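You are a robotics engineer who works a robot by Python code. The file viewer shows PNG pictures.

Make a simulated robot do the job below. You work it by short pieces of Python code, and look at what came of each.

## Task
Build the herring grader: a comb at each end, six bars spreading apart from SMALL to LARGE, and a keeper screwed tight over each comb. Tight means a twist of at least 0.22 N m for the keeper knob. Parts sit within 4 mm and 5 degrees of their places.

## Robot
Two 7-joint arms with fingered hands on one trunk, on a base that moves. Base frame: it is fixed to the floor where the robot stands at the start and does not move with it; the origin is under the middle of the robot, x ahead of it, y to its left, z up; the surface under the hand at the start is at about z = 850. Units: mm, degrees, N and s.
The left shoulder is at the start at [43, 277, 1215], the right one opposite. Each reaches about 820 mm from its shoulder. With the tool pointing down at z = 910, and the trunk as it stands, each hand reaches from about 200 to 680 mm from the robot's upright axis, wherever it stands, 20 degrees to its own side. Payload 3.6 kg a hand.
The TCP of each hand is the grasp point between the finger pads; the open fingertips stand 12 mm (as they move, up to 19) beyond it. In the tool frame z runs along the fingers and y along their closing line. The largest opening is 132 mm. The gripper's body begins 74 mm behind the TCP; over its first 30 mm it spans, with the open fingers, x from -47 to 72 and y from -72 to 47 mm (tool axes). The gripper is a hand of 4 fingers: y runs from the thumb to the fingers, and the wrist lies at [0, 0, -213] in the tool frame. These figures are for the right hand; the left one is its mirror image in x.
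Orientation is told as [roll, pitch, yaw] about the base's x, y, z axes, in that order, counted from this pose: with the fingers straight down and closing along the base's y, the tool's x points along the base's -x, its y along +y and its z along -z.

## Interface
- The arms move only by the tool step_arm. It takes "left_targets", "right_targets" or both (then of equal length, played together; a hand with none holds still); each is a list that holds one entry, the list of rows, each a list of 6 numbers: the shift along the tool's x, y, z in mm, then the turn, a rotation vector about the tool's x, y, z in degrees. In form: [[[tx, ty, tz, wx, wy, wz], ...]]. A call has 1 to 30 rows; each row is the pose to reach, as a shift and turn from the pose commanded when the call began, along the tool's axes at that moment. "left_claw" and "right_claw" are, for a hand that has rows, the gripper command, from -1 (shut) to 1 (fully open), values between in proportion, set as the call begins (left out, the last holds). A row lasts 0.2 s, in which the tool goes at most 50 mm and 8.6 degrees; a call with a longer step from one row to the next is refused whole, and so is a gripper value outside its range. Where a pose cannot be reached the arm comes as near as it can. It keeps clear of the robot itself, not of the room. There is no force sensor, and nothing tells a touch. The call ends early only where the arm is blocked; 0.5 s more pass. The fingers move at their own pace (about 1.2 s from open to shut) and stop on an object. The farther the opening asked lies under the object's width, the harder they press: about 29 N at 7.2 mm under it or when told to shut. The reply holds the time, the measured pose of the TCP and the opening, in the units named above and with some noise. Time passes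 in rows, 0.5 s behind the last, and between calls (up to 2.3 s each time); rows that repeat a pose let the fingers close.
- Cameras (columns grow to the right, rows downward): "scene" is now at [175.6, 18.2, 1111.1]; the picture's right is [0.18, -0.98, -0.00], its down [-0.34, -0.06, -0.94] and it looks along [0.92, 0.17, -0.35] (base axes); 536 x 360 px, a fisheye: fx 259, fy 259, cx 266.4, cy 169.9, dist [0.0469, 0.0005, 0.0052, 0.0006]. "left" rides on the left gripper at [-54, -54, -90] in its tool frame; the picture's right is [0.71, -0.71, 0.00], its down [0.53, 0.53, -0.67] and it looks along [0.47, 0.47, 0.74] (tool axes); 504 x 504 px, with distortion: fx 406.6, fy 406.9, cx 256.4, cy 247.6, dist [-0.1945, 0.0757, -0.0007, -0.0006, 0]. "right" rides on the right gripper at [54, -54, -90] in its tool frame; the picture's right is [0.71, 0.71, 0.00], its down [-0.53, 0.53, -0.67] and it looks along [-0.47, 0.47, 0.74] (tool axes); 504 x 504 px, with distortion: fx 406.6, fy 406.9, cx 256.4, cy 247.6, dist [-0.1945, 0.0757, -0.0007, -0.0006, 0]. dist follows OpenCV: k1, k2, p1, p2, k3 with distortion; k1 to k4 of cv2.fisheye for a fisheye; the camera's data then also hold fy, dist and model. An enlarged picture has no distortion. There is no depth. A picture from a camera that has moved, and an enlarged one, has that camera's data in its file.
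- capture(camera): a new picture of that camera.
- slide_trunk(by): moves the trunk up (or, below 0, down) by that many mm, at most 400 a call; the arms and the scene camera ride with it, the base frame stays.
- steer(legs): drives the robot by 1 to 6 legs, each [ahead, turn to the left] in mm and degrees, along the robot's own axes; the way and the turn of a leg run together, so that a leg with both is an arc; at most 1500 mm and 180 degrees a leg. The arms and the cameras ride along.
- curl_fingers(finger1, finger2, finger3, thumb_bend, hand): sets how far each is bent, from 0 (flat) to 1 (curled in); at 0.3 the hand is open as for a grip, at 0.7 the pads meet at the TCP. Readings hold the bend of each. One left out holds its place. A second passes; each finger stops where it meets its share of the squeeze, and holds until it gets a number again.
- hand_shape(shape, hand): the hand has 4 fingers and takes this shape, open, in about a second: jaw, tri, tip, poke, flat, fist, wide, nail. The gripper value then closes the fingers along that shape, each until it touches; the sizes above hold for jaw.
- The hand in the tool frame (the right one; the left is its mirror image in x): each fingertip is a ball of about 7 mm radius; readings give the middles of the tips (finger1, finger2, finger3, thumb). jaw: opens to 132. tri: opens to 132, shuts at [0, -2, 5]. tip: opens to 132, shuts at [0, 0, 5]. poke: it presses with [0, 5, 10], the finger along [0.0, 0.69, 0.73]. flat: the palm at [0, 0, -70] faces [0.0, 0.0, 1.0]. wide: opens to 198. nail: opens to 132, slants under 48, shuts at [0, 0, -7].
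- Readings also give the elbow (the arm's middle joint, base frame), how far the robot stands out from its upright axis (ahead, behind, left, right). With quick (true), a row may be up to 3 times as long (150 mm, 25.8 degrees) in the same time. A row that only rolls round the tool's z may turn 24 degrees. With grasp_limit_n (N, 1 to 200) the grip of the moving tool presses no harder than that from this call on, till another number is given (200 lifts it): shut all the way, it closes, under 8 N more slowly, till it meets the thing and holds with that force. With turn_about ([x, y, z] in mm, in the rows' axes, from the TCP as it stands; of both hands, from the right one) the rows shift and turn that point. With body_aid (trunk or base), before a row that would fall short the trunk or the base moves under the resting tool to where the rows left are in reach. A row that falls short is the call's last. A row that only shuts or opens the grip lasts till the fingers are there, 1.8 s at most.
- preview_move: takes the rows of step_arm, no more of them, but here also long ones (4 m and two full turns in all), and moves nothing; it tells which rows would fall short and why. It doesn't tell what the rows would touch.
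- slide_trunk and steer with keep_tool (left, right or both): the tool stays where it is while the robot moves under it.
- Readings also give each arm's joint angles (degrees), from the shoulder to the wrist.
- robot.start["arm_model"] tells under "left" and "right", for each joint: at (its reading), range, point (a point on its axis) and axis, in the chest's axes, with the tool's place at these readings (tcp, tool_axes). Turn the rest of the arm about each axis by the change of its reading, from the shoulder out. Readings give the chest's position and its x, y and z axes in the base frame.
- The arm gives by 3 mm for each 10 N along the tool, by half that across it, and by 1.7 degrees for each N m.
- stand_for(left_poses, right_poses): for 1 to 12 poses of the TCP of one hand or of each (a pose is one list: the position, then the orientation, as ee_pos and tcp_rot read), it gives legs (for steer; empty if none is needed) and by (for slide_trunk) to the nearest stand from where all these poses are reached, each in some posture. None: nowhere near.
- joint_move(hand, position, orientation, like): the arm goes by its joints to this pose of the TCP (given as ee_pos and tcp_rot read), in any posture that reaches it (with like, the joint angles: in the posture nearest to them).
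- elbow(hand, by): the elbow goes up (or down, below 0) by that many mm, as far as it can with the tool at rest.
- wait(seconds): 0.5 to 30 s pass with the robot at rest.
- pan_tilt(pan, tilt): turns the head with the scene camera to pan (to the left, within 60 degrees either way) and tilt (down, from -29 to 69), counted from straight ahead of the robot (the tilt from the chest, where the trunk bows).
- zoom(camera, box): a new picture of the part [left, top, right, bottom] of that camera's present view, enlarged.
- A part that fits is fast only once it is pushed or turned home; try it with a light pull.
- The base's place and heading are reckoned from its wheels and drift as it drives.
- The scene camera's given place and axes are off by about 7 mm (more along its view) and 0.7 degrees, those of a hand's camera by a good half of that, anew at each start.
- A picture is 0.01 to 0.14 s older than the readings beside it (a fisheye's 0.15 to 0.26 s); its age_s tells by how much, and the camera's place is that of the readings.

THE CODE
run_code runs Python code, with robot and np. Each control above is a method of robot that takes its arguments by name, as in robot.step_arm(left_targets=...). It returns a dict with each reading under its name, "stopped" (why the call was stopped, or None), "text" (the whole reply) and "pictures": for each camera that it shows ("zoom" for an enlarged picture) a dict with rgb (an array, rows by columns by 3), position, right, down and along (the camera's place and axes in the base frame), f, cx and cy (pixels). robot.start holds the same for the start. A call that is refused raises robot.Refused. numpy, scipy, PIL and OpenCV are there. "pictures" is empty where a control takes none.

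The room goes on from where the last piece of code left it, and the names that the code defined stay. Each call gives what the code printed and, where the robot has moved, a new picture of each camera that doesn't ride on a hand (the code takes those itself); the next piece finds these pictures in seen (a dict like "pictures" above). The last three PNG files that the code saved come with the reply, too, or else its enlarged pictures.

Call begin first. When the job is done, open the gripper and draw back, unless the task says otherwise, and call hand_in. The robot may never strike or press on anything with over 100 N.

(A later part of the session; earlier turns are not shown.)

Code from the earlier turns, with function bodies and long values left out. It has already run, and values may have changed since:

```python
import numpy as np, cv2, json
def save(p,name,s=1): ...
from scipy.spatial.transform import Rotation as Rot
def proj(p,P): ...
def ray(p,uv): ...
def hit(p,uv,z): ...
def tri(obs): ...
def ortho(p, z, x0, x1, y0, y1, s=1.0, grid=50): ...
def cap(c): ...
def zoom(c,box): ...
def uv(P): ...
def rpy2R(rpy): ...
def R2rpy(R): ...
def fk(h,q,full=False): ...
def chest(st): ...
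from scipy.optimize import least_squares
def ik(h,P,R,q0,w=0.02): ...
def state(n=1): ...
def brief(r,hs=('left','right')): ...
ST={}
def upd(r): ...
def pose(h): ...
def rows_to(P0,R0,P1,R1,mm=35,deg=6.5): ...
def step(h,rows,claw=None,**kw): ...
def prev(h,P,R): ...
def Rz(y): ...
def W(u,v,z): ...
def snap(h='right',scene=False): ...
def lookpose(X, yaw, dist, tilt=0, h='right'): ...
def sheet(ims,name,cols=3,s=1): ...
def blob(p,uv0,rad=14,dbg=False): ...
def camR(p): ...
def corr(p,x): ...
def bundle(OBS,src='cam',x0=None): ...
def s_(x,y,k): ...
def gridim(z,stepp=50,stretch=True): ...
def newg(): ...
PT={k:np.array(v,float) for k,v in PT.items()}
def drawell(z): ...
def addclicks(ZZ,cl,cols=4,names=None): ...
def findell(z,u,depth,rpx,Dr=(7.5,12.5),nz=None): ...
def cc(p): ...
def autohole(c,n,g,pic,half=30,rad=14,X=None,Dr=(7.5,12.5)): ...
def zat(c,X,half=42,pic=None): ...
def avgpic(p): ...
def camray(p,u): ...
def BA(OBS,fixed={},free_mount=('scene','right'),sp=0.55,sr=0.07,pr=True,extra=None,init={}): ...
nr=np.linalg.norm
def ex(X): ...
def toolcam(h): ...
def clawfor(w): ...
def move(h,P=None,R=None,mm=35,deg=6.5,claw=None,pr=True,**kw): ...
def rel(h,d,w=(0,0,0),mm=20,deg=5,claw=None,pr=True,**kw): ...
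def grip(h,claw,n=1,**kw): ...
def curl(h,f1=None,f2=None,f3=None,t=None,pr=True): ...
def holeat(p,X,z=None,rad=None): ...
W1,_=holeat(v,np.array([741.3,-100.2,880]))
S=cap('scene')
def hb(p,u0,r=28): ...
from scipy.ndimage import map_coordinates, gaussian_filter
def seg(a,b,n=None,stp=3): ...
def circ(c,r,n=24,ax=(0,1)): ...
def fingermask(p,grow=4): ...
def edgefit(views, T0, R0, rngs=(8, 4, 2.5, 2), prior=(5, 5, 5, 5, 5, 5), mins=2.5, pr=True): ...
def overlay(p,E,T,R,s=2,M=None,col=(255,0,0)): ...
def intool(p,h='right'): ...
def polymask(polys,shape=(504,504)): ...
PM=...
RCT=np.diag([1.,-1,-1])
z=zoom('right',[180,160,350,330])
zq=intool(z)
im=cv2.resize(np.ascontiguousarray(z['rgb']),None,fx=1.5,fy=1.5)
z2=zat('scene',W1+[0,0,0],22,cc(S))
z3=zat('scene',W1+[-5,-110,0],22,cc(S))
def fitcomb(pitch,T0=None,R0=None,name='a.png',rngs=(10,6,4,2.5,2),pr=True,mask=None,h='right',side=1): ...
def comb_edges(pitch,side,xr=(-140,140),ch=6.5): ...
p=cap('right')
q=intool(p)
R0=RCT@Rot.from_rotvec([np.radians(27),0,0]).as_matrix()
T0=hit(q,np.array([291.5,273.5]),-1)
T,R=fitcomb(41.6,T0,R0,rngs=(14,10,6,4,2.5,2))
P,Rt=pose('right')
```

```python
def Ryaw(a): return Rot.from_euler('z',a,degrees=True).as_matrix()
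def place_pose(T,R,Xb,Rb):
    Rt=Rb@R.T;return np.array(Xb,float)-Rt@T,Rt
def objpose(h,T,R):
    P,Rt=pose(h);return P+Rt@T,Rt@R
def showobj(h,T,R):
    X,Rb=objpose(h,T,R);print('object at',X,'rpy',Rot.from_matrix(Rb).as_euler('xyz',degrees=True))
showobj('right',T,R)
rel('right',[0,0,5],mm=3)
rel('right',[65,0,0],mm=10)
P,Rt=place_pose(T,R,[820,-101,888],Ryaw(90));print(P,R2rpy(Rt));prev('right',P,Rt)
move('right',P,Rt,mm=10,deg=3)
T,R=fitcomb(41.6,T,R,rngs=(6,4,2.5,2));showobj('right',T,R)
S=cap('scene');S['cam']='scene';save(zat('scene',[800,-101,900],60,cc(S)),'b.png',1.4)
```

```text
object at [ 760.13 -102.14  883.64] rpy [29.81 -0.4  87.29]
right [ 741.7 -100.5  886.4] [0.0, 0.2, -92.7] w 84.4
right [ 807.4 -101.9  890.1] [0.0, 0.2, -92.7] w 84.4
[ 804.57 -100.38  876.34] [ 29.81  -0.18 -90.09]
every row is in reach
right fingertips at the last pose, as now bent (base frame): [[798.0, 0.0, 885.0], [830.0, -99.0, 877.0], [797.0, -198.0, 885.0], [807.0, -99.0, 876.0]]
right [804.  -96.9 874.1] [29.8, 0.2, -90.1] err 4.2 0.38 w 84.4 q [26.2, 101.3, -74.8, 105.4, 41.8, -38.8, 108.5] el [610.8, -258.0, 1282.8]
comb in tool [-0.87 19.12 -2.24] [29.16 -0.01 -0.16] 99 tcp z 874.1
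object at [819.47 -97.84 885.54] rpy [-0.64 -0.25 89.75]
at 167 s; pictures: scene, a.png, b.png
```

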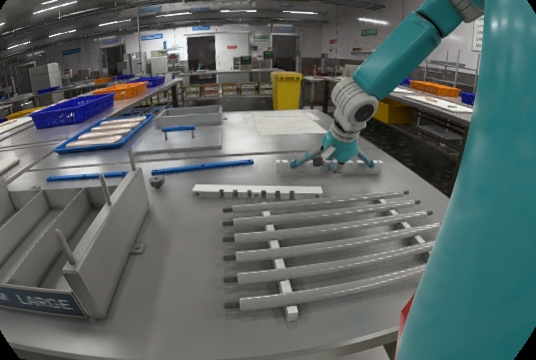

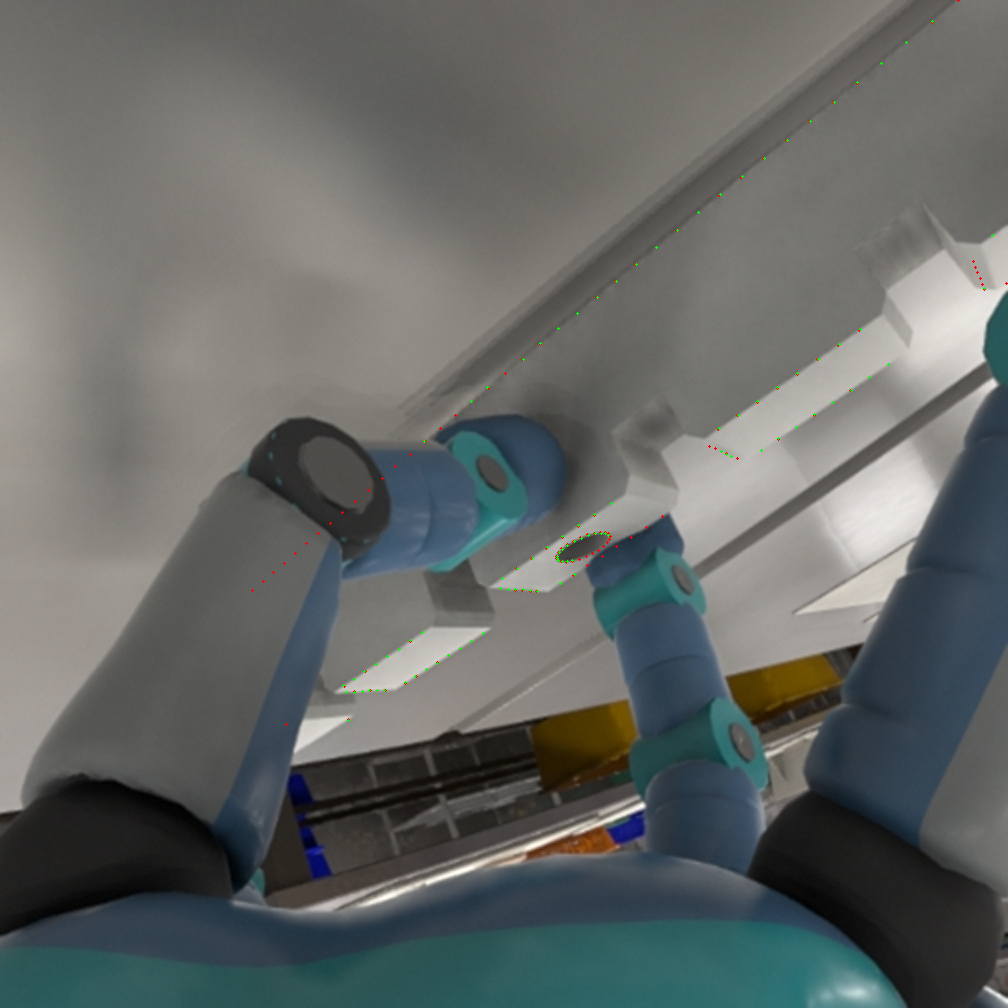

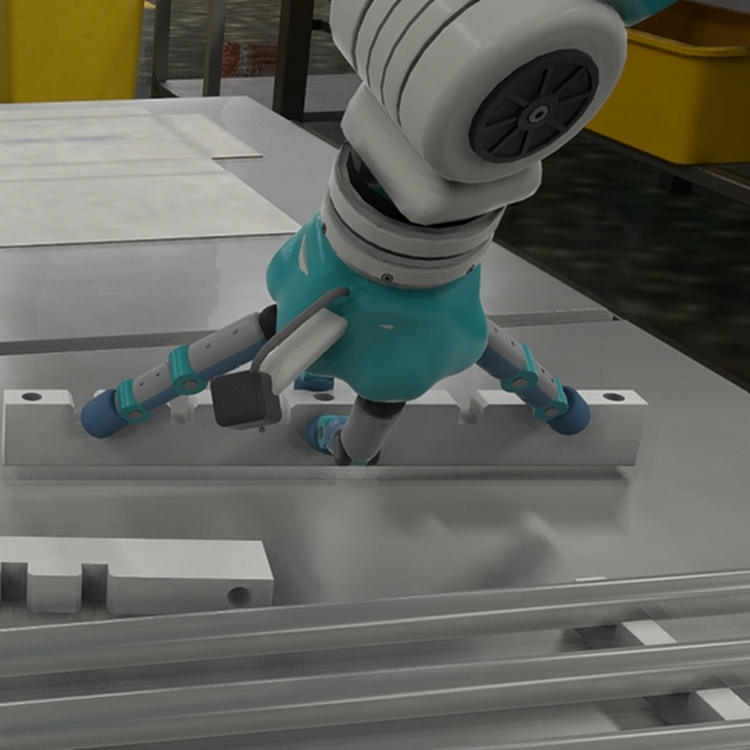

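```python
CMD={}
def resync(h):
    P,R=pose(h);CMD[h]=dict(P=P,R=R,vp=1.2,vr=.05)
def gstep(h,rows,claw=None,**kw):
    if h not in CMD: resync(h)
    c=CMD[h];r=step(h,rows,claw,**kw);l=np.array(rows[-1],float)
    Pp=c['P']+c['R']@l[:3];Rp=c['R']@Rot.from_rotvec(np.radians(l[3:])).as_matrix();d=nr(l[:3]);a=nr(l[3:])
    Pm,Rm=pose(h);inn=Pm-Pp;ir=np.degrees(Rot.from_matrix(Rm@Rp.T).as_rotvec());c['inn']=inn;c['ir']=ir
    if r['stopped'] or 'commanded pose is now' in r['text']: resync(h);CMD[h].update(inn=inn,ir=ir);return r
    if np.abs(np.array(rows)).max()==0: return r
    vp=c['vp']+c['vr']*(d*np.pi/180)**2+(.002*d)**2+(.01*a)**2+.01;vr=c['vr']+(.0003*d)**2+(.001*a)**2+.0003
    k=0 if c.get('contact') else vp/(vp+1.2);kr=0 if c.get('contact') else vr/(vr+.04)
    c.update(P=Pp+k*inn,R=Rot.from_rotvec(np.radians(ir*kr)).as_matrix()@Rp,vp=vp*(1-k),vr=vr*(1-kr))
    return r
def srows(d,w,mm,deg):
    L=max(nr(d)/mm,nr(w)/deg)
    if L<=1: return [[float(x) for x in np.r_[d,w]]]*2
    n=int(np.ceil(L))+2;v=np.minimum(1,np.minimum(np.arange(n)+.6,n-np.arange(n)-.4)/2.2);s=np.cumsum(v)/v.sum()
    while np.diff(np.r_[0,s]).max()*L>1.001:
        n+=1;v=np.minimum(1,np.minimum(np.arange(n)+.6,n-np.arange(n)-.4)/2.2);s=np.cumsum(v)/v.sum()
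    rows=[[float(x) for x in np.r_[d,w]*t] for t in s];return rows+[rows[-1]]
def go(h,P=None,R=None,mm=30,deg=6,claw=None,pr=True,d=None,**kw):
    if h not in CMD: resync(h)
    c=CMD[h];P1=c['P']+np.array(d,float) if d is not None else (c['P'] if P is None else np.array(P,float));R1=c['R'] if R is None else R
    for it in range(8):
        c=CMD[h];dd=c['R'].T@(P1-c['P']);w=np.degrees(Rot.from_matrix(c['R'].T@R1).as_rotvec())
        L=max(nr(dd)/mm,nr(w)/deg);m=int(np.ceil(L/24)) if L>0 else 1
        r=gstep(h,srows(dd/m,w/m,mm,deg),claw,**kw)
        if m==1 or r['stopped']: break
    c=CMD[h];bad=nr(c.get('inn',0))>6 or nr(c.get('ir',0))>1.5
    if pr or bad: print(h,'meas',pose(h)[0],ST[h+'_tcp_rot'],'cmd-target',c['P']-P1,'inn',c.get('inn'),c.get('ir'),'q',ST[h+'_joint angles'])
    if bad: print('  !!',r['text'].split('\n')[-1])
    return r
resync('right')
go('right',d=[0,0,25],mm=6);T,R=fitcomb(41.6,T,R,rngs=(6,4,2.5,2),name=None)
go('right',d=[0,0,135],mm=12);T,R=fitcomb(41.6,T,R,rngs=(6,4,2.5,2),name=None)
angL=np.degrees(np.arctan2(*(PT['Lf']-PT['Ln'])[[1,0]]));print(angL)
P,Rt=place_pose(T,R,PT['Ls']+[0,0,30+25],Ryaw(angL+180));print(P,R2rpy(Rt));prev('right',P,Rt)
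```

```text
right meas [802.6 -98.8 899.4] [29.8, 0.2, -90.1] cmd-target [-0.71 -0.96  0.15] inn [-1.4 -1.9  0.3] [0. 0. 0.] q [27.3, 105.1, -73.9, 108.2, 45.5, -39.3, 105.9]
comb in tool [-0.85 19.08 -2.25] [29.37 -0.05 -0.17] 101 tcp z 899.4
right meas [ 803.4  -97.7 1033.7] [29.8, 0.2, -90.1] cmd-target [ 0.04  0.06 -0.22] inn [ 0.11  0.16 -0.55] [0. 0. 0.] q [39.6, 122.7, -71.1, 116.4, 70.7, -45.1, 84.6]
comb in tool [-0.72 19.   -2.44] [29.1  -0.07 -0.26] 100 tcp z 1033.7
7.954812784250535
[ 531.19  291.69 1035.74] [29.1  -0.13  8.19]
every row is in reach
right fingertips at the last pose, as now bent (base frame): [[434.0, 272.0, 1044.0], [527.0, 318.0, 1036.0], [630.0, 300.0, 1045.0], [531.0, 295.0, 1036.0]]
at 172 s; pictures: scene
```

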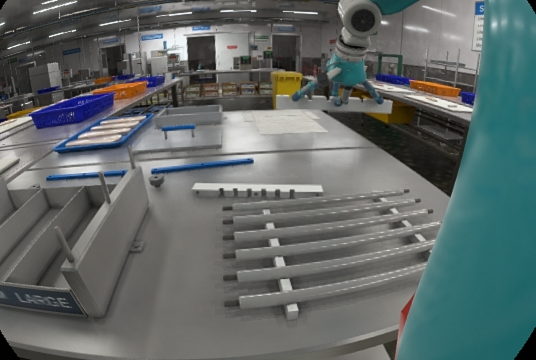

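```python
upd(robot.pan_tilt(pan=-25,tilt=20))
go('right',P,Rt,mm=20,deg=4.5)
T,R=fitcomb(41.6,T,R,rngs=(6,4,2.5,2));showobj('right',T,R)
S=cap('scene');S['cam']='scene';z=zat('scene',PT['Ls']+[-40,0,10],75,cc(S));save(z,'b.png',1.8)
```

```text
right meas [ 533.3  292.6 1033. ] [28.9, -0.1, 8.2] cmd-target [ 1.56  0.68 -2.03] inn [ 2.11  0.91 -2.74] [-0.2   0.    0.01] q [62.4, 69.6, -60.4, 115.1, 77.2, -60.9, 19.7]
comb in tool [-0.83 19.12 -2.21] [29.18 -0.53  0.02] 86 tcp z 1033.0
object at [ 531.87  308.22 1044.18] rpy [   0.28   -0.4  -171.65]
at 179 s; pictures: scene, a.png, b.png
```

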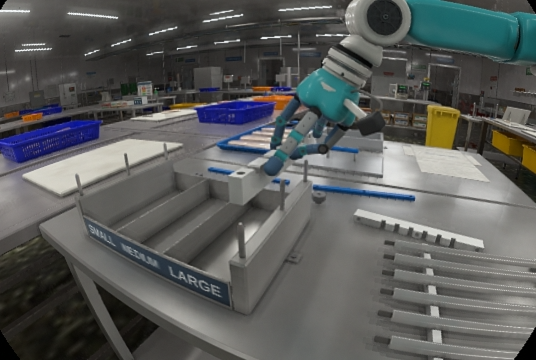

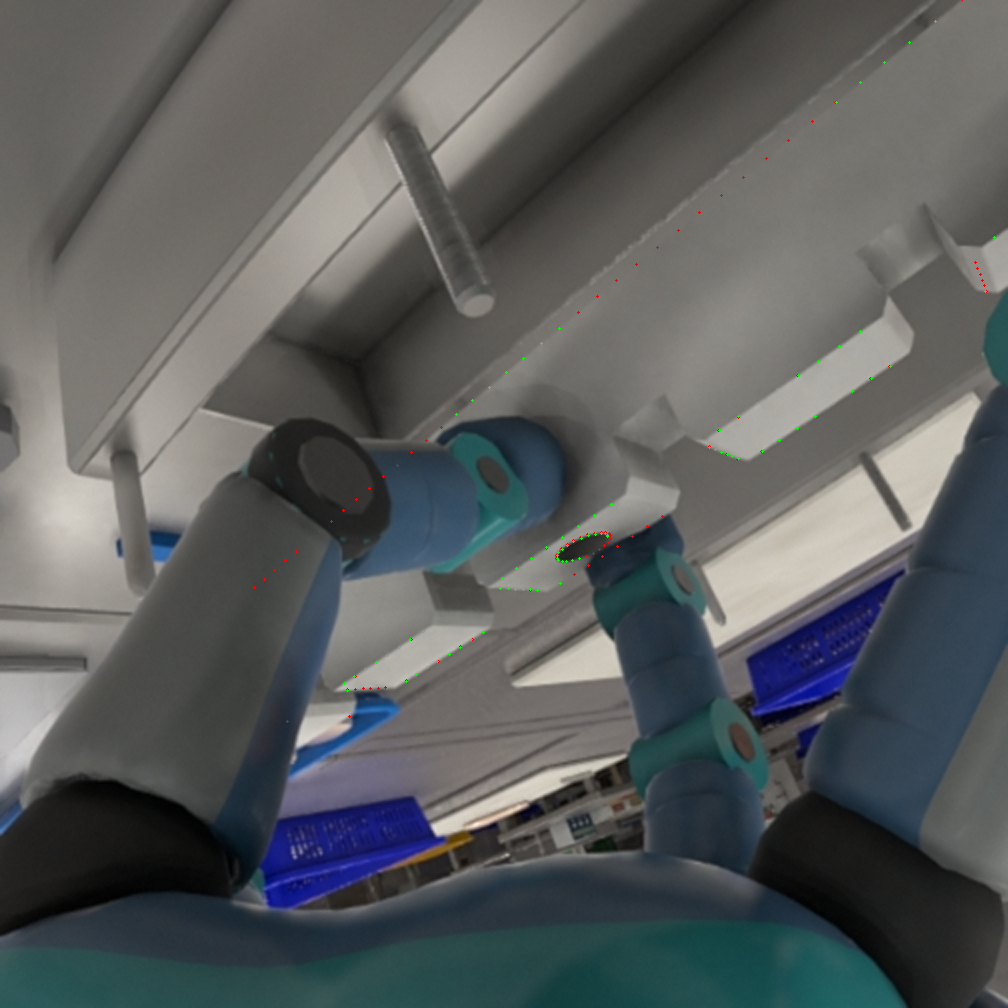

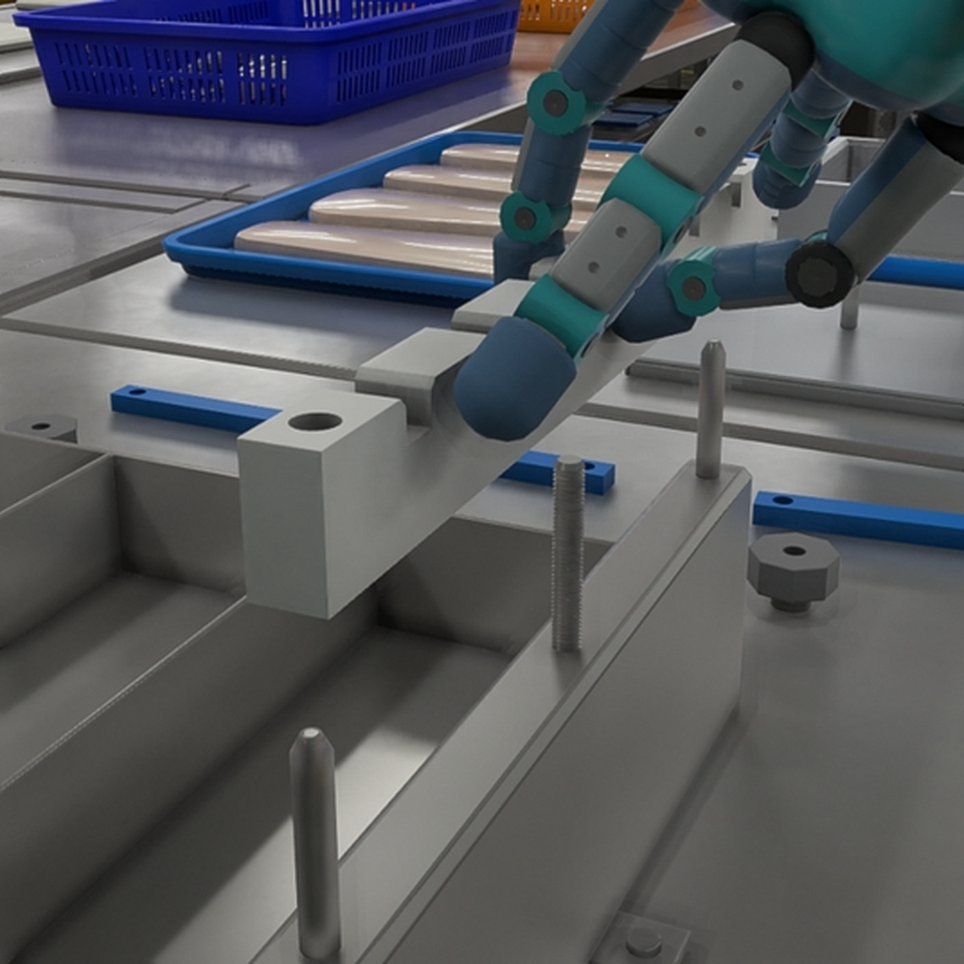

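```python
def setpose(p,C,Rc):
    q=dict(p);q['position']=C;q['right'],q['down'],q['along']=Rc.T;return q
def pnp(q,obs,sp=1.0,sr=.1,pr=True):
    # q: picture with a corrected pose; obs: (picture, X, uv) all of the same resting camera
    C0=np.asarray(q['position']);R0=camR(q);rays=[camray(p,u) for p,X,u in obs];sg=[max((0.3 if 'dist' in p else 1.0)/p['f'],3e-4) for p,X,u in obs]
    def ps(x): return C0+x[:3],Rot.from_rotvec(np.radians(x[3:])).as_matrix()@R0
    def f(x):
        C,Rc=ps(x);r=[]
        for (p,X,u),d,s in zip(obs,rays,sg):
            e=Rc.T@(X-C);r.append((e/nr(e)-d/nr(d))/s)
        return np.r_[np.ravel(r),x/[sp,sp,sp,sr,sr,sr]]
    s=least_squares(f,np.zeros(6))
    if pr: print('pnp',s.x,'res',nr(s.fun[:-6].reshape(-1,3),axis=1))
    return ps(s.x)
def px(x,y,s): return np.array([(x+.5)/s-.5,(y+.5)/s-.5])
Cs,Rs=pnp(cc(z),[(z,PT['Ln'],px(311.5,732,1.8)),(z,PT['Ls'],px(569,459,1.8)),(z,PT['Lf'],px(713,342,1.8))],1.5,.15)
zq=setpose(z,Cs,Rs)
p=snap();Ch,Rh=pnp(cc(avgpic(p)),[(p,PT['Ls'],px(478,304,2))],.7,.1);hq=setpose(p,Ch,Rh)
def endedges(sx,sy):
    # visible edges of the comb's end sx (+-1), seen from the side sy
    E=[seg([140*sx,-7,0],[140*sx,7,0],stp=1.5),seg([140*sx,-7,-30],[140*sx,7,-30],stp=1.5)]
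    E+=[seg([140*sx,y,-1],[140*sx,y,-29],stp=2) for y in (-8,8)]
    E+=[seg([139*sx,y,0],[113*sx,y,0],stp=2) for y in (-8,8)]+[circ([128*sx,0,0],4.65),seg([139*sx,8*sy,-30],[30*sx,8*sy,-30],stp=4)]
    return np.vstack(E)
Xb,Rb=objpose('right',T,R);Eh=comb_edges(41.6,1,(-75,100));Es=endedges(1,1)
Xb2,Rb2,M=edgefit([(hq,Eh,fingermask(p)|PM,1),(zq,Es,None,1.5)],Xb,Rb,rngs=(8,5,3,2))
def report(Xb,Rb,pins,depth=30):
    print('rpy',Rot.from_matrix(Rb).as_euler('xyz',degrees=True))
    hs=[Xb+Rb@[x,0,-depth] for x in (-128,0,128)]
    for n in pins:
        h=min(hs,key=lambda h:nr(h[:2]-PT[n][:2]));print(n,'hole-pin',h-PT[n])
report(Xb2,Rb2,['Ln','Ls','Lf'])
sheet([overlay(hq,Eh,Xb2,Rb2,1.7,M[0]),overlay(zq,Es,Xb2,Rb2,1.6,M[1])],'a.png',2)
```

```text
pnp [-0.85  0.11 -0.08  0.01 -0.04 -0.  ] res [0.24 0.23 0.56]
24 mount [ 55.27 -53.46 -90.27] [-39.66 -16.44  42.9 ]
pnp [-0.67 -0.13 -0.43 -0.02  0.03  0.03] res [0.19]
edgefit n [85, 116] inl 0.74 med 1.13 dx [ 1.95  1.26 -0.19  0.25 -0.48  0.77] sd [0.04 0.15 0.06 0.12 0.03 0.07]
rpy [   0.52   -0.89 -170.88]
Ln hole-pin [ 0.33 -3.26 29.77]
Ls hole-pin [ 0.02 -0.69 21.89]
Lf hole-pin [-0.8   1.85 26.25]
at 179 s; pictures: a.png
```

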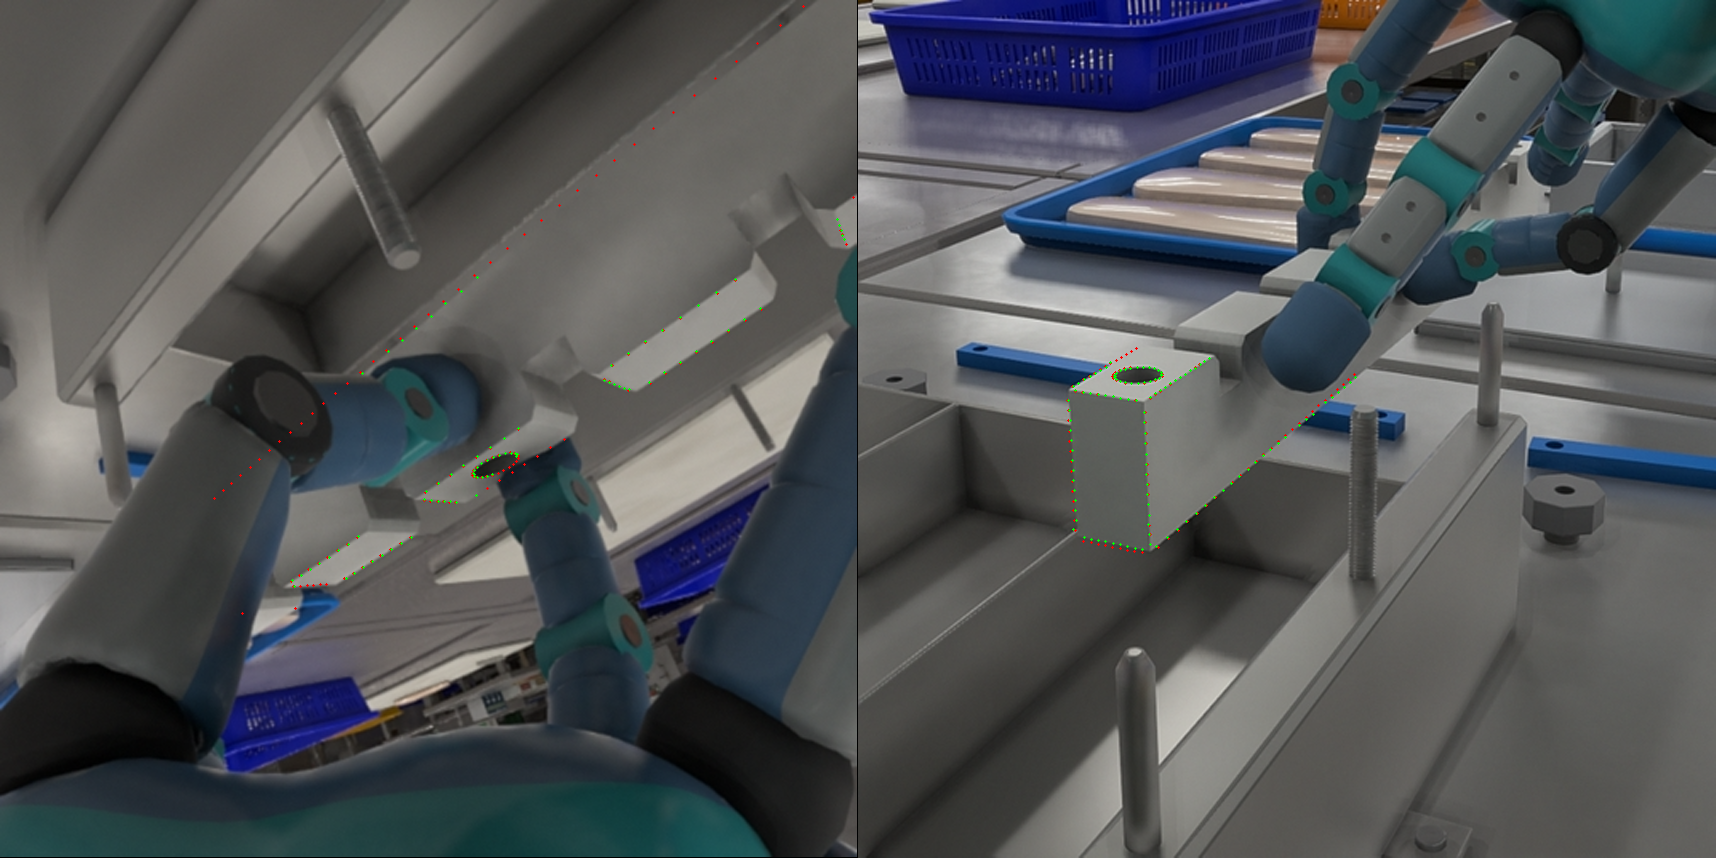

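```python
def measure(p,g,X,Tn,rg,sc,mask=None,mins=2.5):
    u=proj(p,X);t=proj(p,X+Tn*.2)-u;t/=nr(t,axis=1,keepdims=True);n=np.c_[-t[:,1],t[:,0]]
    H,Wd=g.shape;m=rg*sc+2;ok=np.isfinite(u).all(1);u=np.nan_to_num(u);ok&=(u[:,0]>m)&(u[:,0]<Wd-m)&(u[:,1]>m)&(u[:,1]<H-m)
    ok&=nr(ray(p,u)-(X-p['position'])/nr(X-p['position'],axis=1,keepdims=True),axis=1)<.01
    if mask is not None: ok[ok]&=~mask[u[ok,1].astype(int),u[ok,0].astype(int)]
    idx=np.where(ok)[0];u,n,t=u[ok],n[ok],t[ok];s=np.arange(-rg*sc-.5,rg*sc+.6,.25);I=0
    if len(idx)==0: return idx,u,n
    for k in (-1,0,1):
        Q=u[:,None]+s[None,:,None]*n[:,None]+k*t[:,None]*max(1,sc/2);I=I+map_coordinates(g,[Q[...,1],Q[...,0]],order=1)/3
    d=np.abs(I[:,4:]-I[:,:-4]);d=gaussian_filter(d,(0,1.5));ss=s[2:-2];k=(d*np.exp(-.5*(ss/(rg*sc))**2)).argmax(1);a_=np.arange(len(k))
    for _ in range(4):
        k=np.clip(k,1,len(ss)-2);k=k+(d[a_,k+1]>d[a_,k])-1*((d[a_,k-1]>d[a_,k])&(d[a_,k+1]<=d[a_,k]))
    good=(d[a_,k]>mins/max(1,sc/2))&(k>0)&(k<len(ss)-1)
    return idx[good],(u+ss[k][:,None]*n)[good],n[good]
def pinedges(X,C,z0,z1,r=4.0):
    d=X[:2]-C[:2];d/=nr(d);s=np.array([-d[1],d[0]])*r
    return np.vstack([seg([*(X[:2]+k*s),z0],[*(X[:2]+k*s),z1],stp=2) for k in(-1,1)])
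def joint(cams,views,clicks,T0,R0,rngs=(8,5,3,2),prior=(5,5,5,3,3,3),pr=True,sig=.5):
    # cams: {name:(C,Rc,sp,sr)}; views: dict(cam,p,E (object edges),F (fixed edges),mask,sc); clicks: (cam,p,X,uv)
    ks=list(cams);x=np.zeros(6+6*len(ks))
    for v in views: v['g']=gaussian_filter(np.asarray(v['p']['rgb']).astype(float).mean(2) if 'gray' not in v else v['gray'],.7*max(1,v['sc']/2))
    def ps(x):
        cp={k:(cams[k][0]+x[6+6*i:9+6*i],Rot.from_rotvec(np.radians(x[9+6*i:12+6*i])).as_matrix()@cams[k][1]) for i,k in enumerate(ks)}
        return T0+R0@x[:3],R0@Rot.from_rotvec(np.radians(x[3:6])).as_matrix(),cp
    pri=np.r_[prior,np.ravel([[cams[k][2]]*3+[cams[k][3]]*3 for k in ks])].astype(float)
    def fc(x,cp): return [(proj(setpose(p,*cp[c]),X)-u)/(.3 if 'dist' in p else .7) for c,p,X,u in clicks]
    if clicks: x=least_squares(lambda x:np.concatenate(fc(x,ps(x)[2])+[x/pri]),x).x
    for rg in rngs:
        T,R,cp=ps(x);M=[]
        for v in views:
            q=setpose(v['p'],*cp[v['cam']]);v['M']=[]
            for key in 'EF':
                E=v.get(key)
                if E is None: continue
                X,Tn=(T+E[:,:3]@R.T,E[:,3:]@R.T) if key=='E' else (E[:,:3],E[:,3:])
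                i,u,n=measure(q,v['g'],X,Tn,rg if key=='E' else min(rg,4),v['sc'],v.get('mask'));M.append((v,key,E[i,:3],u,n));v['M'].append(u)
        def f(x):
            T,R,cp=ps(x)
            return np.concatenate([((proj(setpose(v['p'],*cp[v['cam']]),T+X@R.T if key=='E' else X)-u)*n).sum(1)/(sig*max(1,v['sc']/2)) for v,key,X,u,n in M]+[x/pri]+[2*r for r in fc(x,cp)])
        s=least_squares(f,x,loss='cauchy',f_scale=2);x=s.x
    T,R,cp=ps(x);sd=np.sqrt(np.diag(np.linalg.pinv(s.jac.T@s.jac)))
    if pr:
        o=0;st_=[]
        for m in M: r=s.fun[o:o+len(m[2])];o+=len(m[2]);st_.append('%s%s n%d med %.2f'%(m[0]['cam'],m[1],len(r),np.median(np.abs(r)) if len(r) else 0))
        print(st_,'clk',s.fun[o+len(x):]);print(' obj dx',x[:6],'sd',sd[:6]);[print(' cam',k,x[6+6*i:12+6*i]) for i,k in enumerate(ks)]
    ims=[]
    for v in views:
        q=setpose(v['p'],*cp[v['cam']]);EE=[np.c_[T+v['E'][:,:3]@R.T]] if v.get('E') is not None else []
        if v.get('F') is not None: EE.append(v['F'][:,:3])
        ims.append(overlay(q,np.vstack(EE),np.zeros(3),np.eye(3),v.get('s',1.5),(0,0,np.vstack(v['M']))))
    return T,R,cp,ims
def campose(p): 
    q=cc(avgpic(p));return np.asarray(q['position']),camR(q)
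dR=Ryaw(-0.75)
X,Rb=objpose('right',T,R)
Pn=CMD['right']['P']+np.array([-0.5,0.2,-14]);go('right',Pn,dR@CMD['right']['R'],mm=5)
S=cap('scene');S['cam']='scene';z=zat('scene',PT['Ls']+[-60,-5,0],55,cc(S));p=snap();zh=zoom('right',[130,40,370,280]);zh['cam']='right'
sheet([gridim(zh),gridim(z)],'a.png',2,1.7)
```

```text
right meas [ 531.1  292.2 1020.4] [28.9, 0.0, 7.5] cmd-target [-0.49 -0.15  0.29] inn [-1.15 -0.36  0.68] [-0.11  0.1   0.06] q [61.3, 69.0, -61.0, 115.3, 75.1, -60.2, 21.1]
25 mount [ 54.1  -53.03 -91.64] [-39.65 -16.38  42.8 ]
at 180 s; pictures: scene, a.png
```

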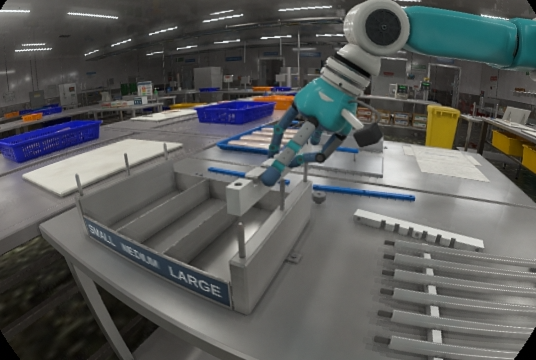

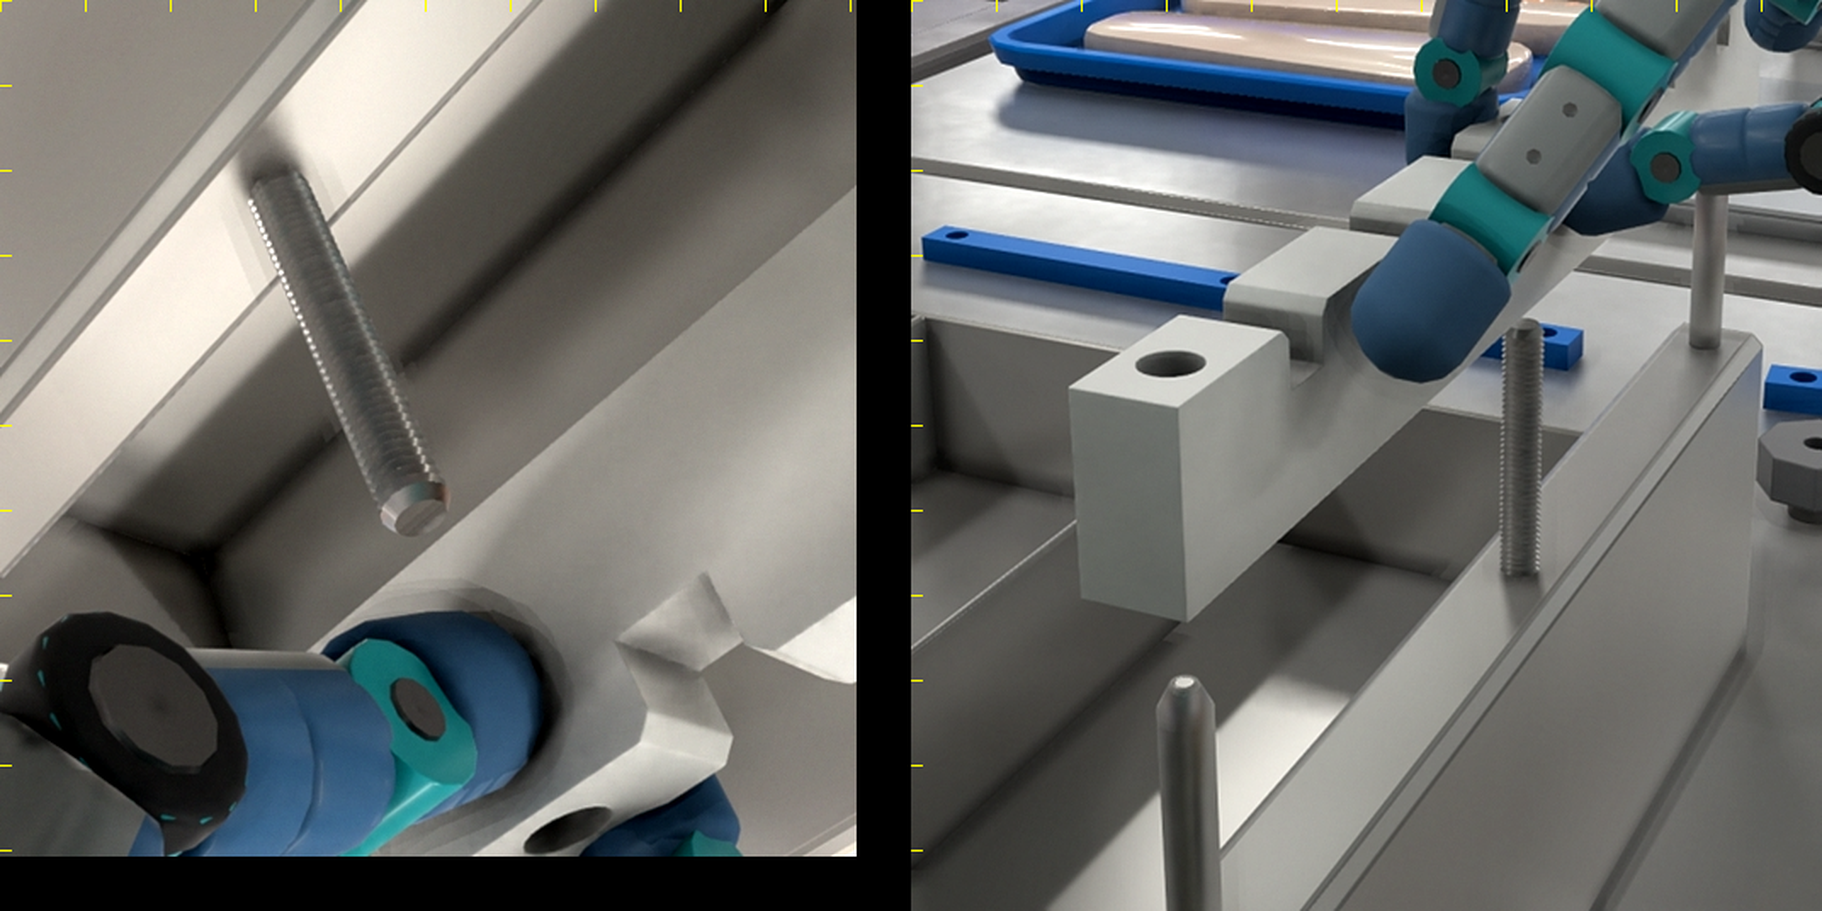

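```python
Cs_,Rs_=campose(z);Ch,Rh=campose(p)
cams={'s':(Cs_,Rs_,1.2,.12),'h':(Ch,Rh,.7,.1)}
Fs=np.vstack([pinedges(PT['Ln'],Cs_,945,978),pinedges(PT['Lf'],Cs_,945,972),pinedges(PT['Ls'],Cs_,945,985,3.8)])
Fh=pinedges(PT['Ls'],Ch,945,988,3.8)
Es=endedges(1,1);Es=Es[~((Es[:,2]<-29)&(Es[:,0]<45))]
Ehz=np.vstack([seg([-20,8,-30],[70,8,-30],stp=2),circ([0,0,0],4.65)])
views=[dict(cam='h',p=p,E=Eh,mask=fingermask(p)|PM,sc=1,s=1.2),dict(cam='h',p=zh,E=Ehz,F=Fh,mask=fingermask(zh),sc=2,s=1.2),dict(cam='s',p=z,E=Es,F=Fs,mask=fingermask(z),sc=2,s=1.2)]
clicks=[('h',zh,PT['Ls'],px(418.5,517,1.7)),('s',z,PT['Ln'],px(1185-911,683,1.7)),('s',z,PT['Ls'],px(1525-911,323,1.7))]
Xb,Rb=objpose('right',T,R)
Xb2,Rb2,cp,ims=joint(cams,views,clicks,Xb,Rb);report(Xb2,Rb2,['Ln','Ls','Lf']);sheet(ims,'a.png',3)
```

```text
['hE n105 med 0.55', 'hE n49 med 0.44', 'hF n42 med 3.18', 'sE n115 med 0.30', 'sF n88 med 0.58'] clk [ -3.82  -0.16  -1.41 -20.1   -4.95  -0.75]
 obj dx [2.86 1.81 1.76 0.36 0.32 0.48] sd [0.35 0.42 0.35 0.14 0.17 0.09]
 cam s [-3.5  -3.46  0.58 -0.09 -0.23  0.37]
 cam h [-2.76 -2.42  2.27 -0.54 -0.4   0.08]
rpy [   0.63   -0.19 -171.86]
Ln hole-pin [-2.47 -2.1  17.56]
Ls hole-pin [-2.43 -1.71 11.25]
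Lf hole-pin [-2.9  -1.34 17.18]
at 180 s; pictures: a.png
```

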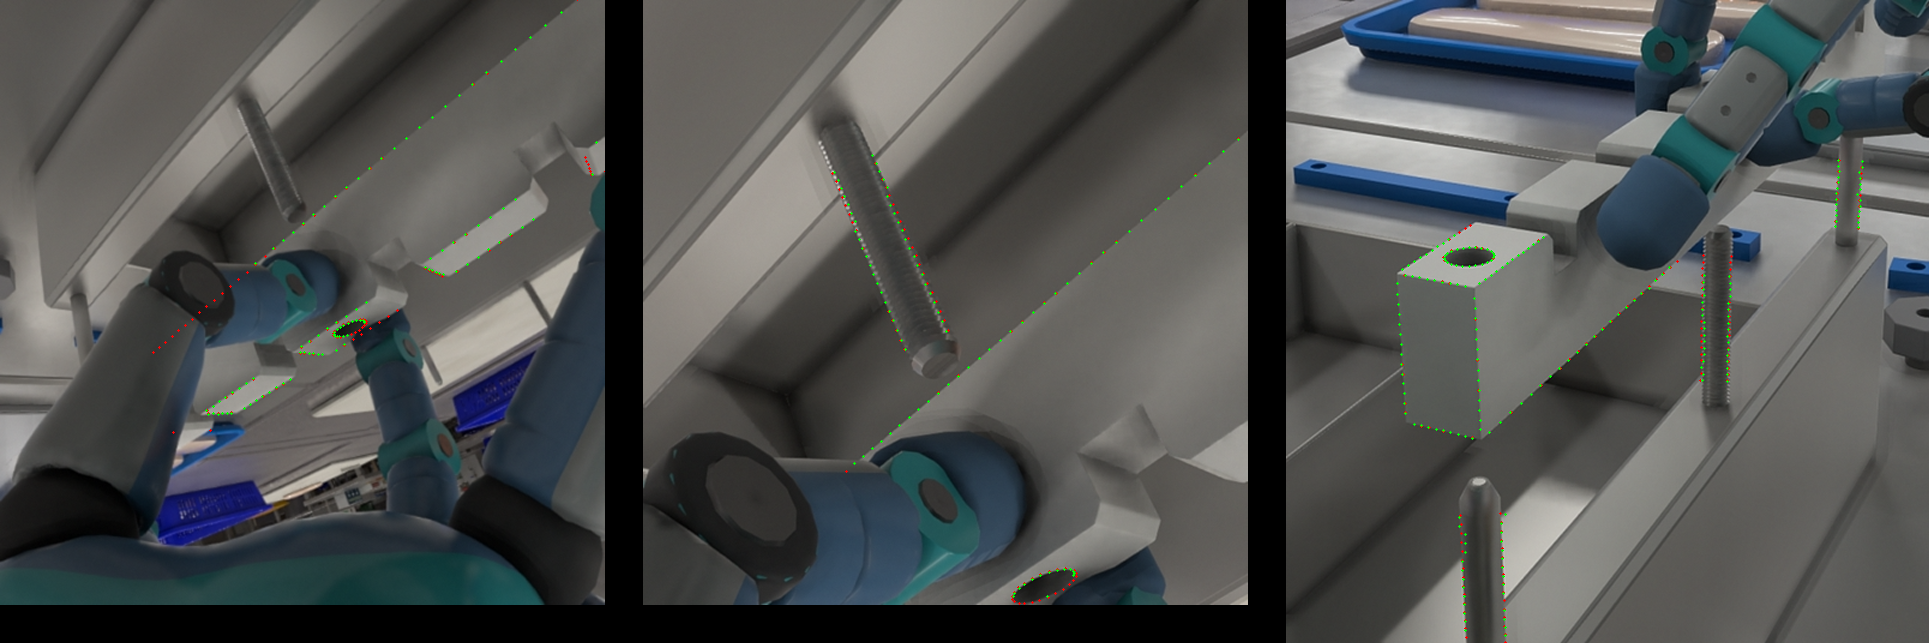

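```python
def nuis(E,H=30,hw=8):
    D=np.zeros((len(E),4,3));x,y,zz=E[:,:3].T;hx=np.round(x/128)*128;hole=(np.abs(np.hypot(x-hx,y)-4.65)<.4)&(zz==0)
    D[np.abs(np.abs(y)-hw)<.01,0,1]=np.sign(y[np.abs(np.abs(y)-hw)<.01]);D[zz<-H+.1,1,2]=-1
    D[hole,2,0]=(x-hx)[hole]/4.65;D[hole,2,1]=y[hole]/4.65
    D[~hole&(np.abs(E[:,3])<.01),3,0]=1
    return D
def pinedges(X,C,z0,z1,r=4.0):
    d=X[:2]-C[:2];d/=nr(d);s=np.array([-d[1],d[0]]);o=[]
    for k in(-1,1):
        e=seg([*(X[:2]+k*s*r),z0],[*(X[:2]+k*s*r),z1],stp=2);o.append(np.c_[e,np.tile([*(k*s),0],(len(e),1))])
    return np.vstack(o)
def joint(cams,views,clicks,T0,R0,rngs=(8,5,3,2),prior=(5,5,5,3,3,3),pr=True,sig=.8,H=30,hw=8):
    ks=list(cams);o0=6+6*len(ks);x=np.zeros(o0+5*len(views))
    for j,v in enumerate(views):
        v['g']=gaussian_filter(np.asarray(v['p']['rgb']).astype(float).mean(2) if 'gray' not in v else v['gray'],.7*max(1,v['sc']/2));v['j']=o0+5*j
        if v.get('E') is not None and v.get('D') is None: v['D']=nuis(v['E'],H,hw)
    def ps(x):
        cp={k:(cams[k][0]+x[6+6*i:9+6*i],Rot.from_rotvec(np.radians(x[9+6*i:12+6*i])).as_matrix()@cams[k][1]) for i,k in enumerate(ks)}
        return T0+R0@x[:3],R0@Rot.from_rotvec(np.radians(x[3:6])).as_matrix(),cp
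    pri=np.r_[prior,np.ravel([[cams[k][2]]*3+[cams[k][3]]*3 for k in ks]),[.2,.3,.2,.3,.4]*len(views)].astype(float)
    def pts(v,key,i,x,T,R):
        if key=='F': return v['F'][i,:3]+v['F'][i,6:9]*x[v['j']+4]
        return T+(v['E'][i,:3]+np.einsum('nkj,k->nj',v['D'][i],x[v['j']:v['j']+4]))@R.T
    def fc(cp): return [(proj(setpose(p,*cp[c]),X)-u)/(.3 if 'dist' in p else max(.7,p['f']*3e-4)) for c,p,X,u in clicks]
    if clicks: x=least_squares(lambda x:np.concatenate(fc(ps(x)[2])+[x/pri]),x).x
    for rg in rngs:
        T,R,cp=ps(x);M=[]
        for v in views:
            q=setpose(v['p'],*cp[v['cam']]);v['M']=[]
            for key in 'EF':
                E=v.get(key)
                if E is None: continue
                i,u,n=measure(q,v['g'],pts(v,key,slice(None),x,T,R),E[:,3:6]@R.T if key=='E' else E[:,3:6],rg if key=='E' else min(rg,v.get('frg',4)),v['sc'],v.get('mask'));M.append((v,key,i,u,n));v['M'].append(u)
        def fe(x):
            T,R,cp=ps(x);return [((proj(setpose(v['p'],*cp[v['cam']]),pts(v,key,i,x,T,R))-u)*n).sum(1)/(sig*max(1,v['sc']/2)*(1 if key=='E' else v.get('fs',2))) for v,key,i,u,n in M],cp
        def f(x):
            e,cp=fe(x);e=np.concatenate(e);c=1.2 if rg<4 else 3;e=np.sign(e)*c*np.sqrt(np.log1p((e/c)**2))
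            return np.concatenate([e,x/pri]+fc(cp))
        s=least_squares(f,x,max_nfev=15);x=s.x
    T,R,cp=ps(x);sd=np.sqrt(np.diag(np.linalg.pinv(s.jac.T@s.jac)))
    if pr:
        e,_=fe(x);print(['%s%s n%d %.2f'%(m[0]['cam'],m[1],len(r),np.median(np.abs(r)) if len(r) else 0) for m,r in zip(M,e)],'clk',np.ravel(fc(cp)))
        print(' obj dx',x[:6],'sd',sd[:6]);[print(' cam',k,x[6+6*i:12+6*i]) for i,k in enumerate(ks)];print(' nuis',x[o0:])
    ims=[]
    for v in views:
        q=setpose(v['p'],*cp[v['cam']]);EE=[pts(v,k,slice(None),x,T,R) for k in 'EF' if v.get(k) is not None]
        ims.append(overlay(q,np.vstack(EE),np.zeros(3),np.eye(3),v.get('s',1.2),(0,0,np.vstack(v['M']))))
    return T,R,cp,ims
Fs=np.vstack([pinedges(PT['Ln'],Cs_,945,978),pinedges(PT['Lf'],Cs_,945,972),pinedges(PT['Ls'],Cs_,945,985,3.8)])
views=[dict(cam='h',p=p,E=Eh,mask=fingermask(p)|PM,sc=1),dict(cam='h',p=zh,E=Ehz,mask=fingermask(zh),sc=2),dict(cam='s',p=z,E=Es,F=Fs,mask=fingermask(z),sc=2)]
Xb2,Rb2,cp,ims=joint(cams,views,clicks,Xb,Rb);report(Xb2,Rb2,['Ln','Ls','Lf']);sheet(ims,'a.png',3)
print('prior');report(Xb,Rb,['Ln','Ls','Lf'])
```

```text
['hE n105 0.07', 'hE n51 0.04', 'sE n114 0.04', 'sF n87 0.46'] clk [ 0.15 -1.32 -0.23 -1.22 -1.45 -0.29]
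 obj dx [ 1.31  0.85  0.42  0.3  -0.26  0.53] sd [0.29 0.39 0.3  0.17 0.1  0.11]
 cam s [ 0.1   0.91 -0.44 -0.04 -0.04  0.02]
 cam h [-0.88 -1.11  0.22 -0.05  0.18  0.05]
 nuis [ 0.05 -0.23 -0.19  0.12 -0.   -0.09 -0.28 -0.22  0.    0.   -0.11 -0.49 -0.17 -0.18 -0.2 ]
rpy [   0.57   -0.77 -171.82]
Ln hole-pin [-1.36 -1.06 17.51]
Ls hole-pin [-1.35 -0.57  9.89]
Lf hole-pin [-1.84 -0.09 14.52]
prior
rpy [   0.28   -0.5  -172.35]
Ln hole-pin [-0.23  1.3  16.48]
Ls hole-pin [-0.05  0.62  9.46]
Lf hole-pin [-0.37 -0.08 14.68]
at 180 s; pictures: a.png
```

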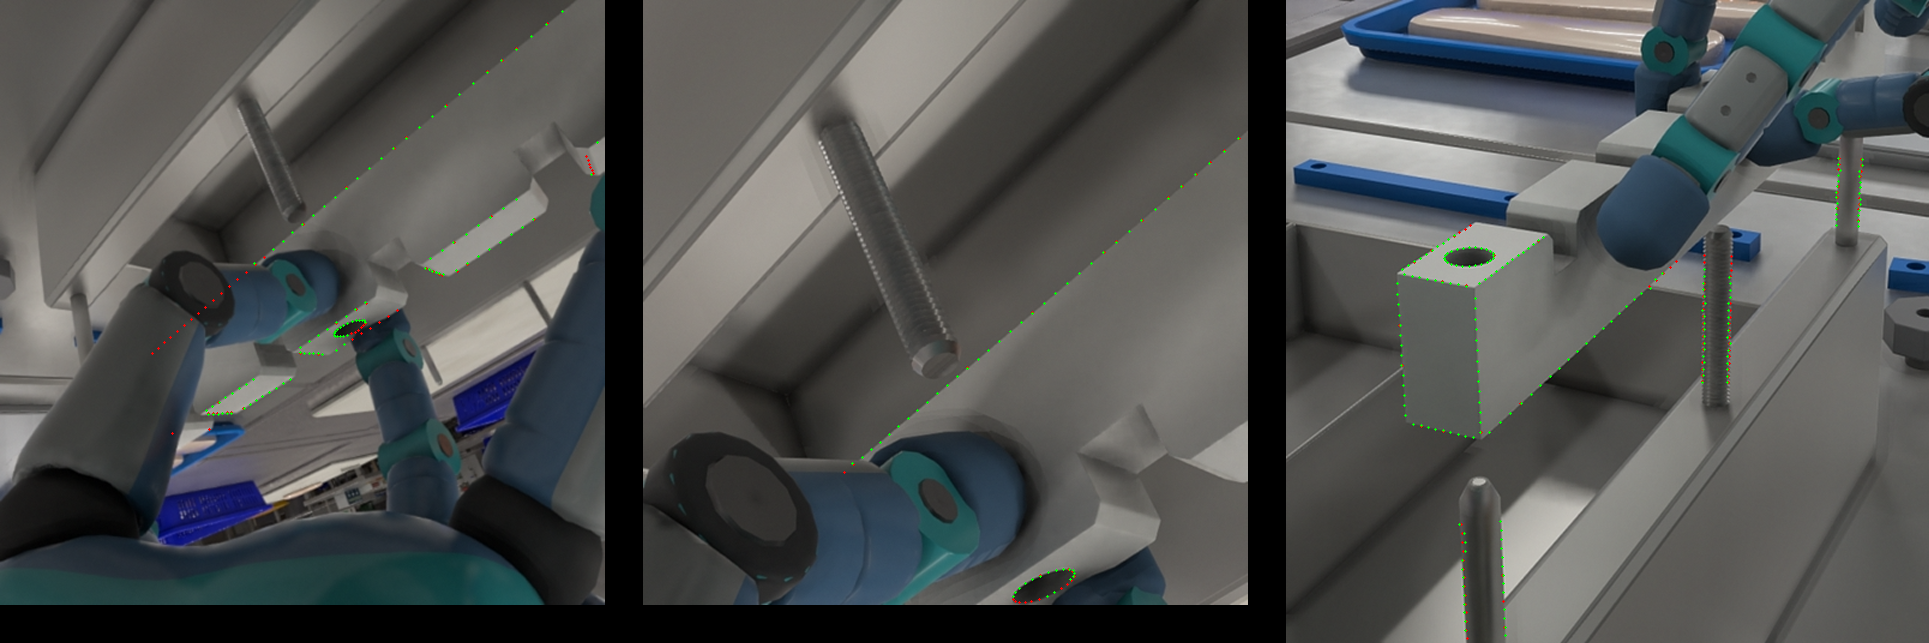

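```python
def inhand(h,Xb,Rb,Ch,Rh,fuse=True):
    C,Rc=toolcam(h);Rt=Rh@Rc.T;Pt=Ch-Rt@C
    c=CMD[h];print('true tool - cmd',Pt-c['P'],np.degrees(Rot.from_matrix(Rt@c['R'].T).as_rotvec()))
    if fuse:
        k=c['vp']/(c['vp']+.7);c['P']=c['P']+k*(Pt-c['P']);c['vp']*=1-k
    return Rt.T@(Xb-Pt),Rt.T@Rb
T,R=inhand('right',Xb2,Rb2,*cp['h']);print(T,np.degrees(Rot.from_matrix(RCT.T@R).as_rotvec()))
def goobj(h,T,R,X,Rb,**kw):
    P,Rt=place_pose(T,R,X,Rb);return go(h,P,Rt,**kw)
RbL=Ryaw(angL+180)
goobj('right',T,R,PT['Ls']+[0,0,29.6+3],RbL,mm=4)
def check_L(name='a.png'):
    S=cap('scene');S['cam']='scene';z=zat('scene',PT['Ls']+[-60,-5,0],55,cc(S));p=snap();zh=zoom('right',[130,40,370,280]);zh['cam']='right'
    sheet([gridim(zh),gridim(z)],name,2,1.7);return z,p,zh
z,p,zh=check_L()
Cs_,Rs_=campose(z);Ch,Rh=campose(p)
cams={'s':(Cs_,Rs_,1.2,.12),'h':(Ch,Rh,.7,.1)}
Fh=pinedges(PT['Ls'],Ch,945,984,3.8)
views=[dict(cam='h',p=p,E=Eh,mask=fingermask(p)|PM,sc=1),dict(cam='h',p=zh,E=Ehz,F=Fh,frg=6,mask=fingermask(zh),sc=2),dict(cam='s',p=z,E=Es,F=Fs,mask=fingermask(z),sc=2)]
Xb,Rb=objpose('right',T,R)
Xb2,Rb2,cp,ims=joint(cams,views,[],Xb,Rb);report(Xb2,Rb2,['Ln','Ls','Lf'],29.6);sheet(ims,'b.png',3)
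```

```text
true tool - cmd [-1.77 -0.72  0.63] [-0.18  0.18  0.26]
[-0.72 18.78 -2.66] [29.38 -0.74  0.29]
right meas [ 531.4  290.5 1012.1] [29.1, -0.8, 7.6] cmd-target [ 0.07 -0.31 -0.22] inn [ 0.34 -1.53 -1.09] [-0.26 -0.2   0.11] q [60.5, 68.7, -61.5, 115.8, 72.8, -59.6, 22.1]
26 mount [ 55.88 -52.82 -90.38] [-39.76 -16.5   42.85]
['hE n102 0.23', 'hE n51 0.29', 'hF n36 0.27', 'sE n115 0.31', 'sF n80 0.32'] clk []
 obj dx [ 2.98 -0.2   0.67  0.02  0.1  -0.33] sd [0.28 0.41 0.66 0.18 0.11 0.11]
 cam s [-2.14 -1.24 -2.45 -0.12 -0.26  0.21]
 cam h [-1.99 -0.55  0.82 -0.01  0.33 -0.06]
 nuis [ 0.06 -0.34 -0.24  0.03 -0.   -0.12 -0.39 -0.23 -0.   -0.59 -0.03 -0.05 -0.15 -0.13 -0.15]
rpy [   0.3     0.26 -172.27]
Ln hole-pin [-2.71 -1.33  7.81]
Ls hole-pin [-2.55 -1.84  2.5 ]
Lf hole-pin [-2.9  -2.36  9.44]
at 181 s; pictures: scene, a.png, b.png
```

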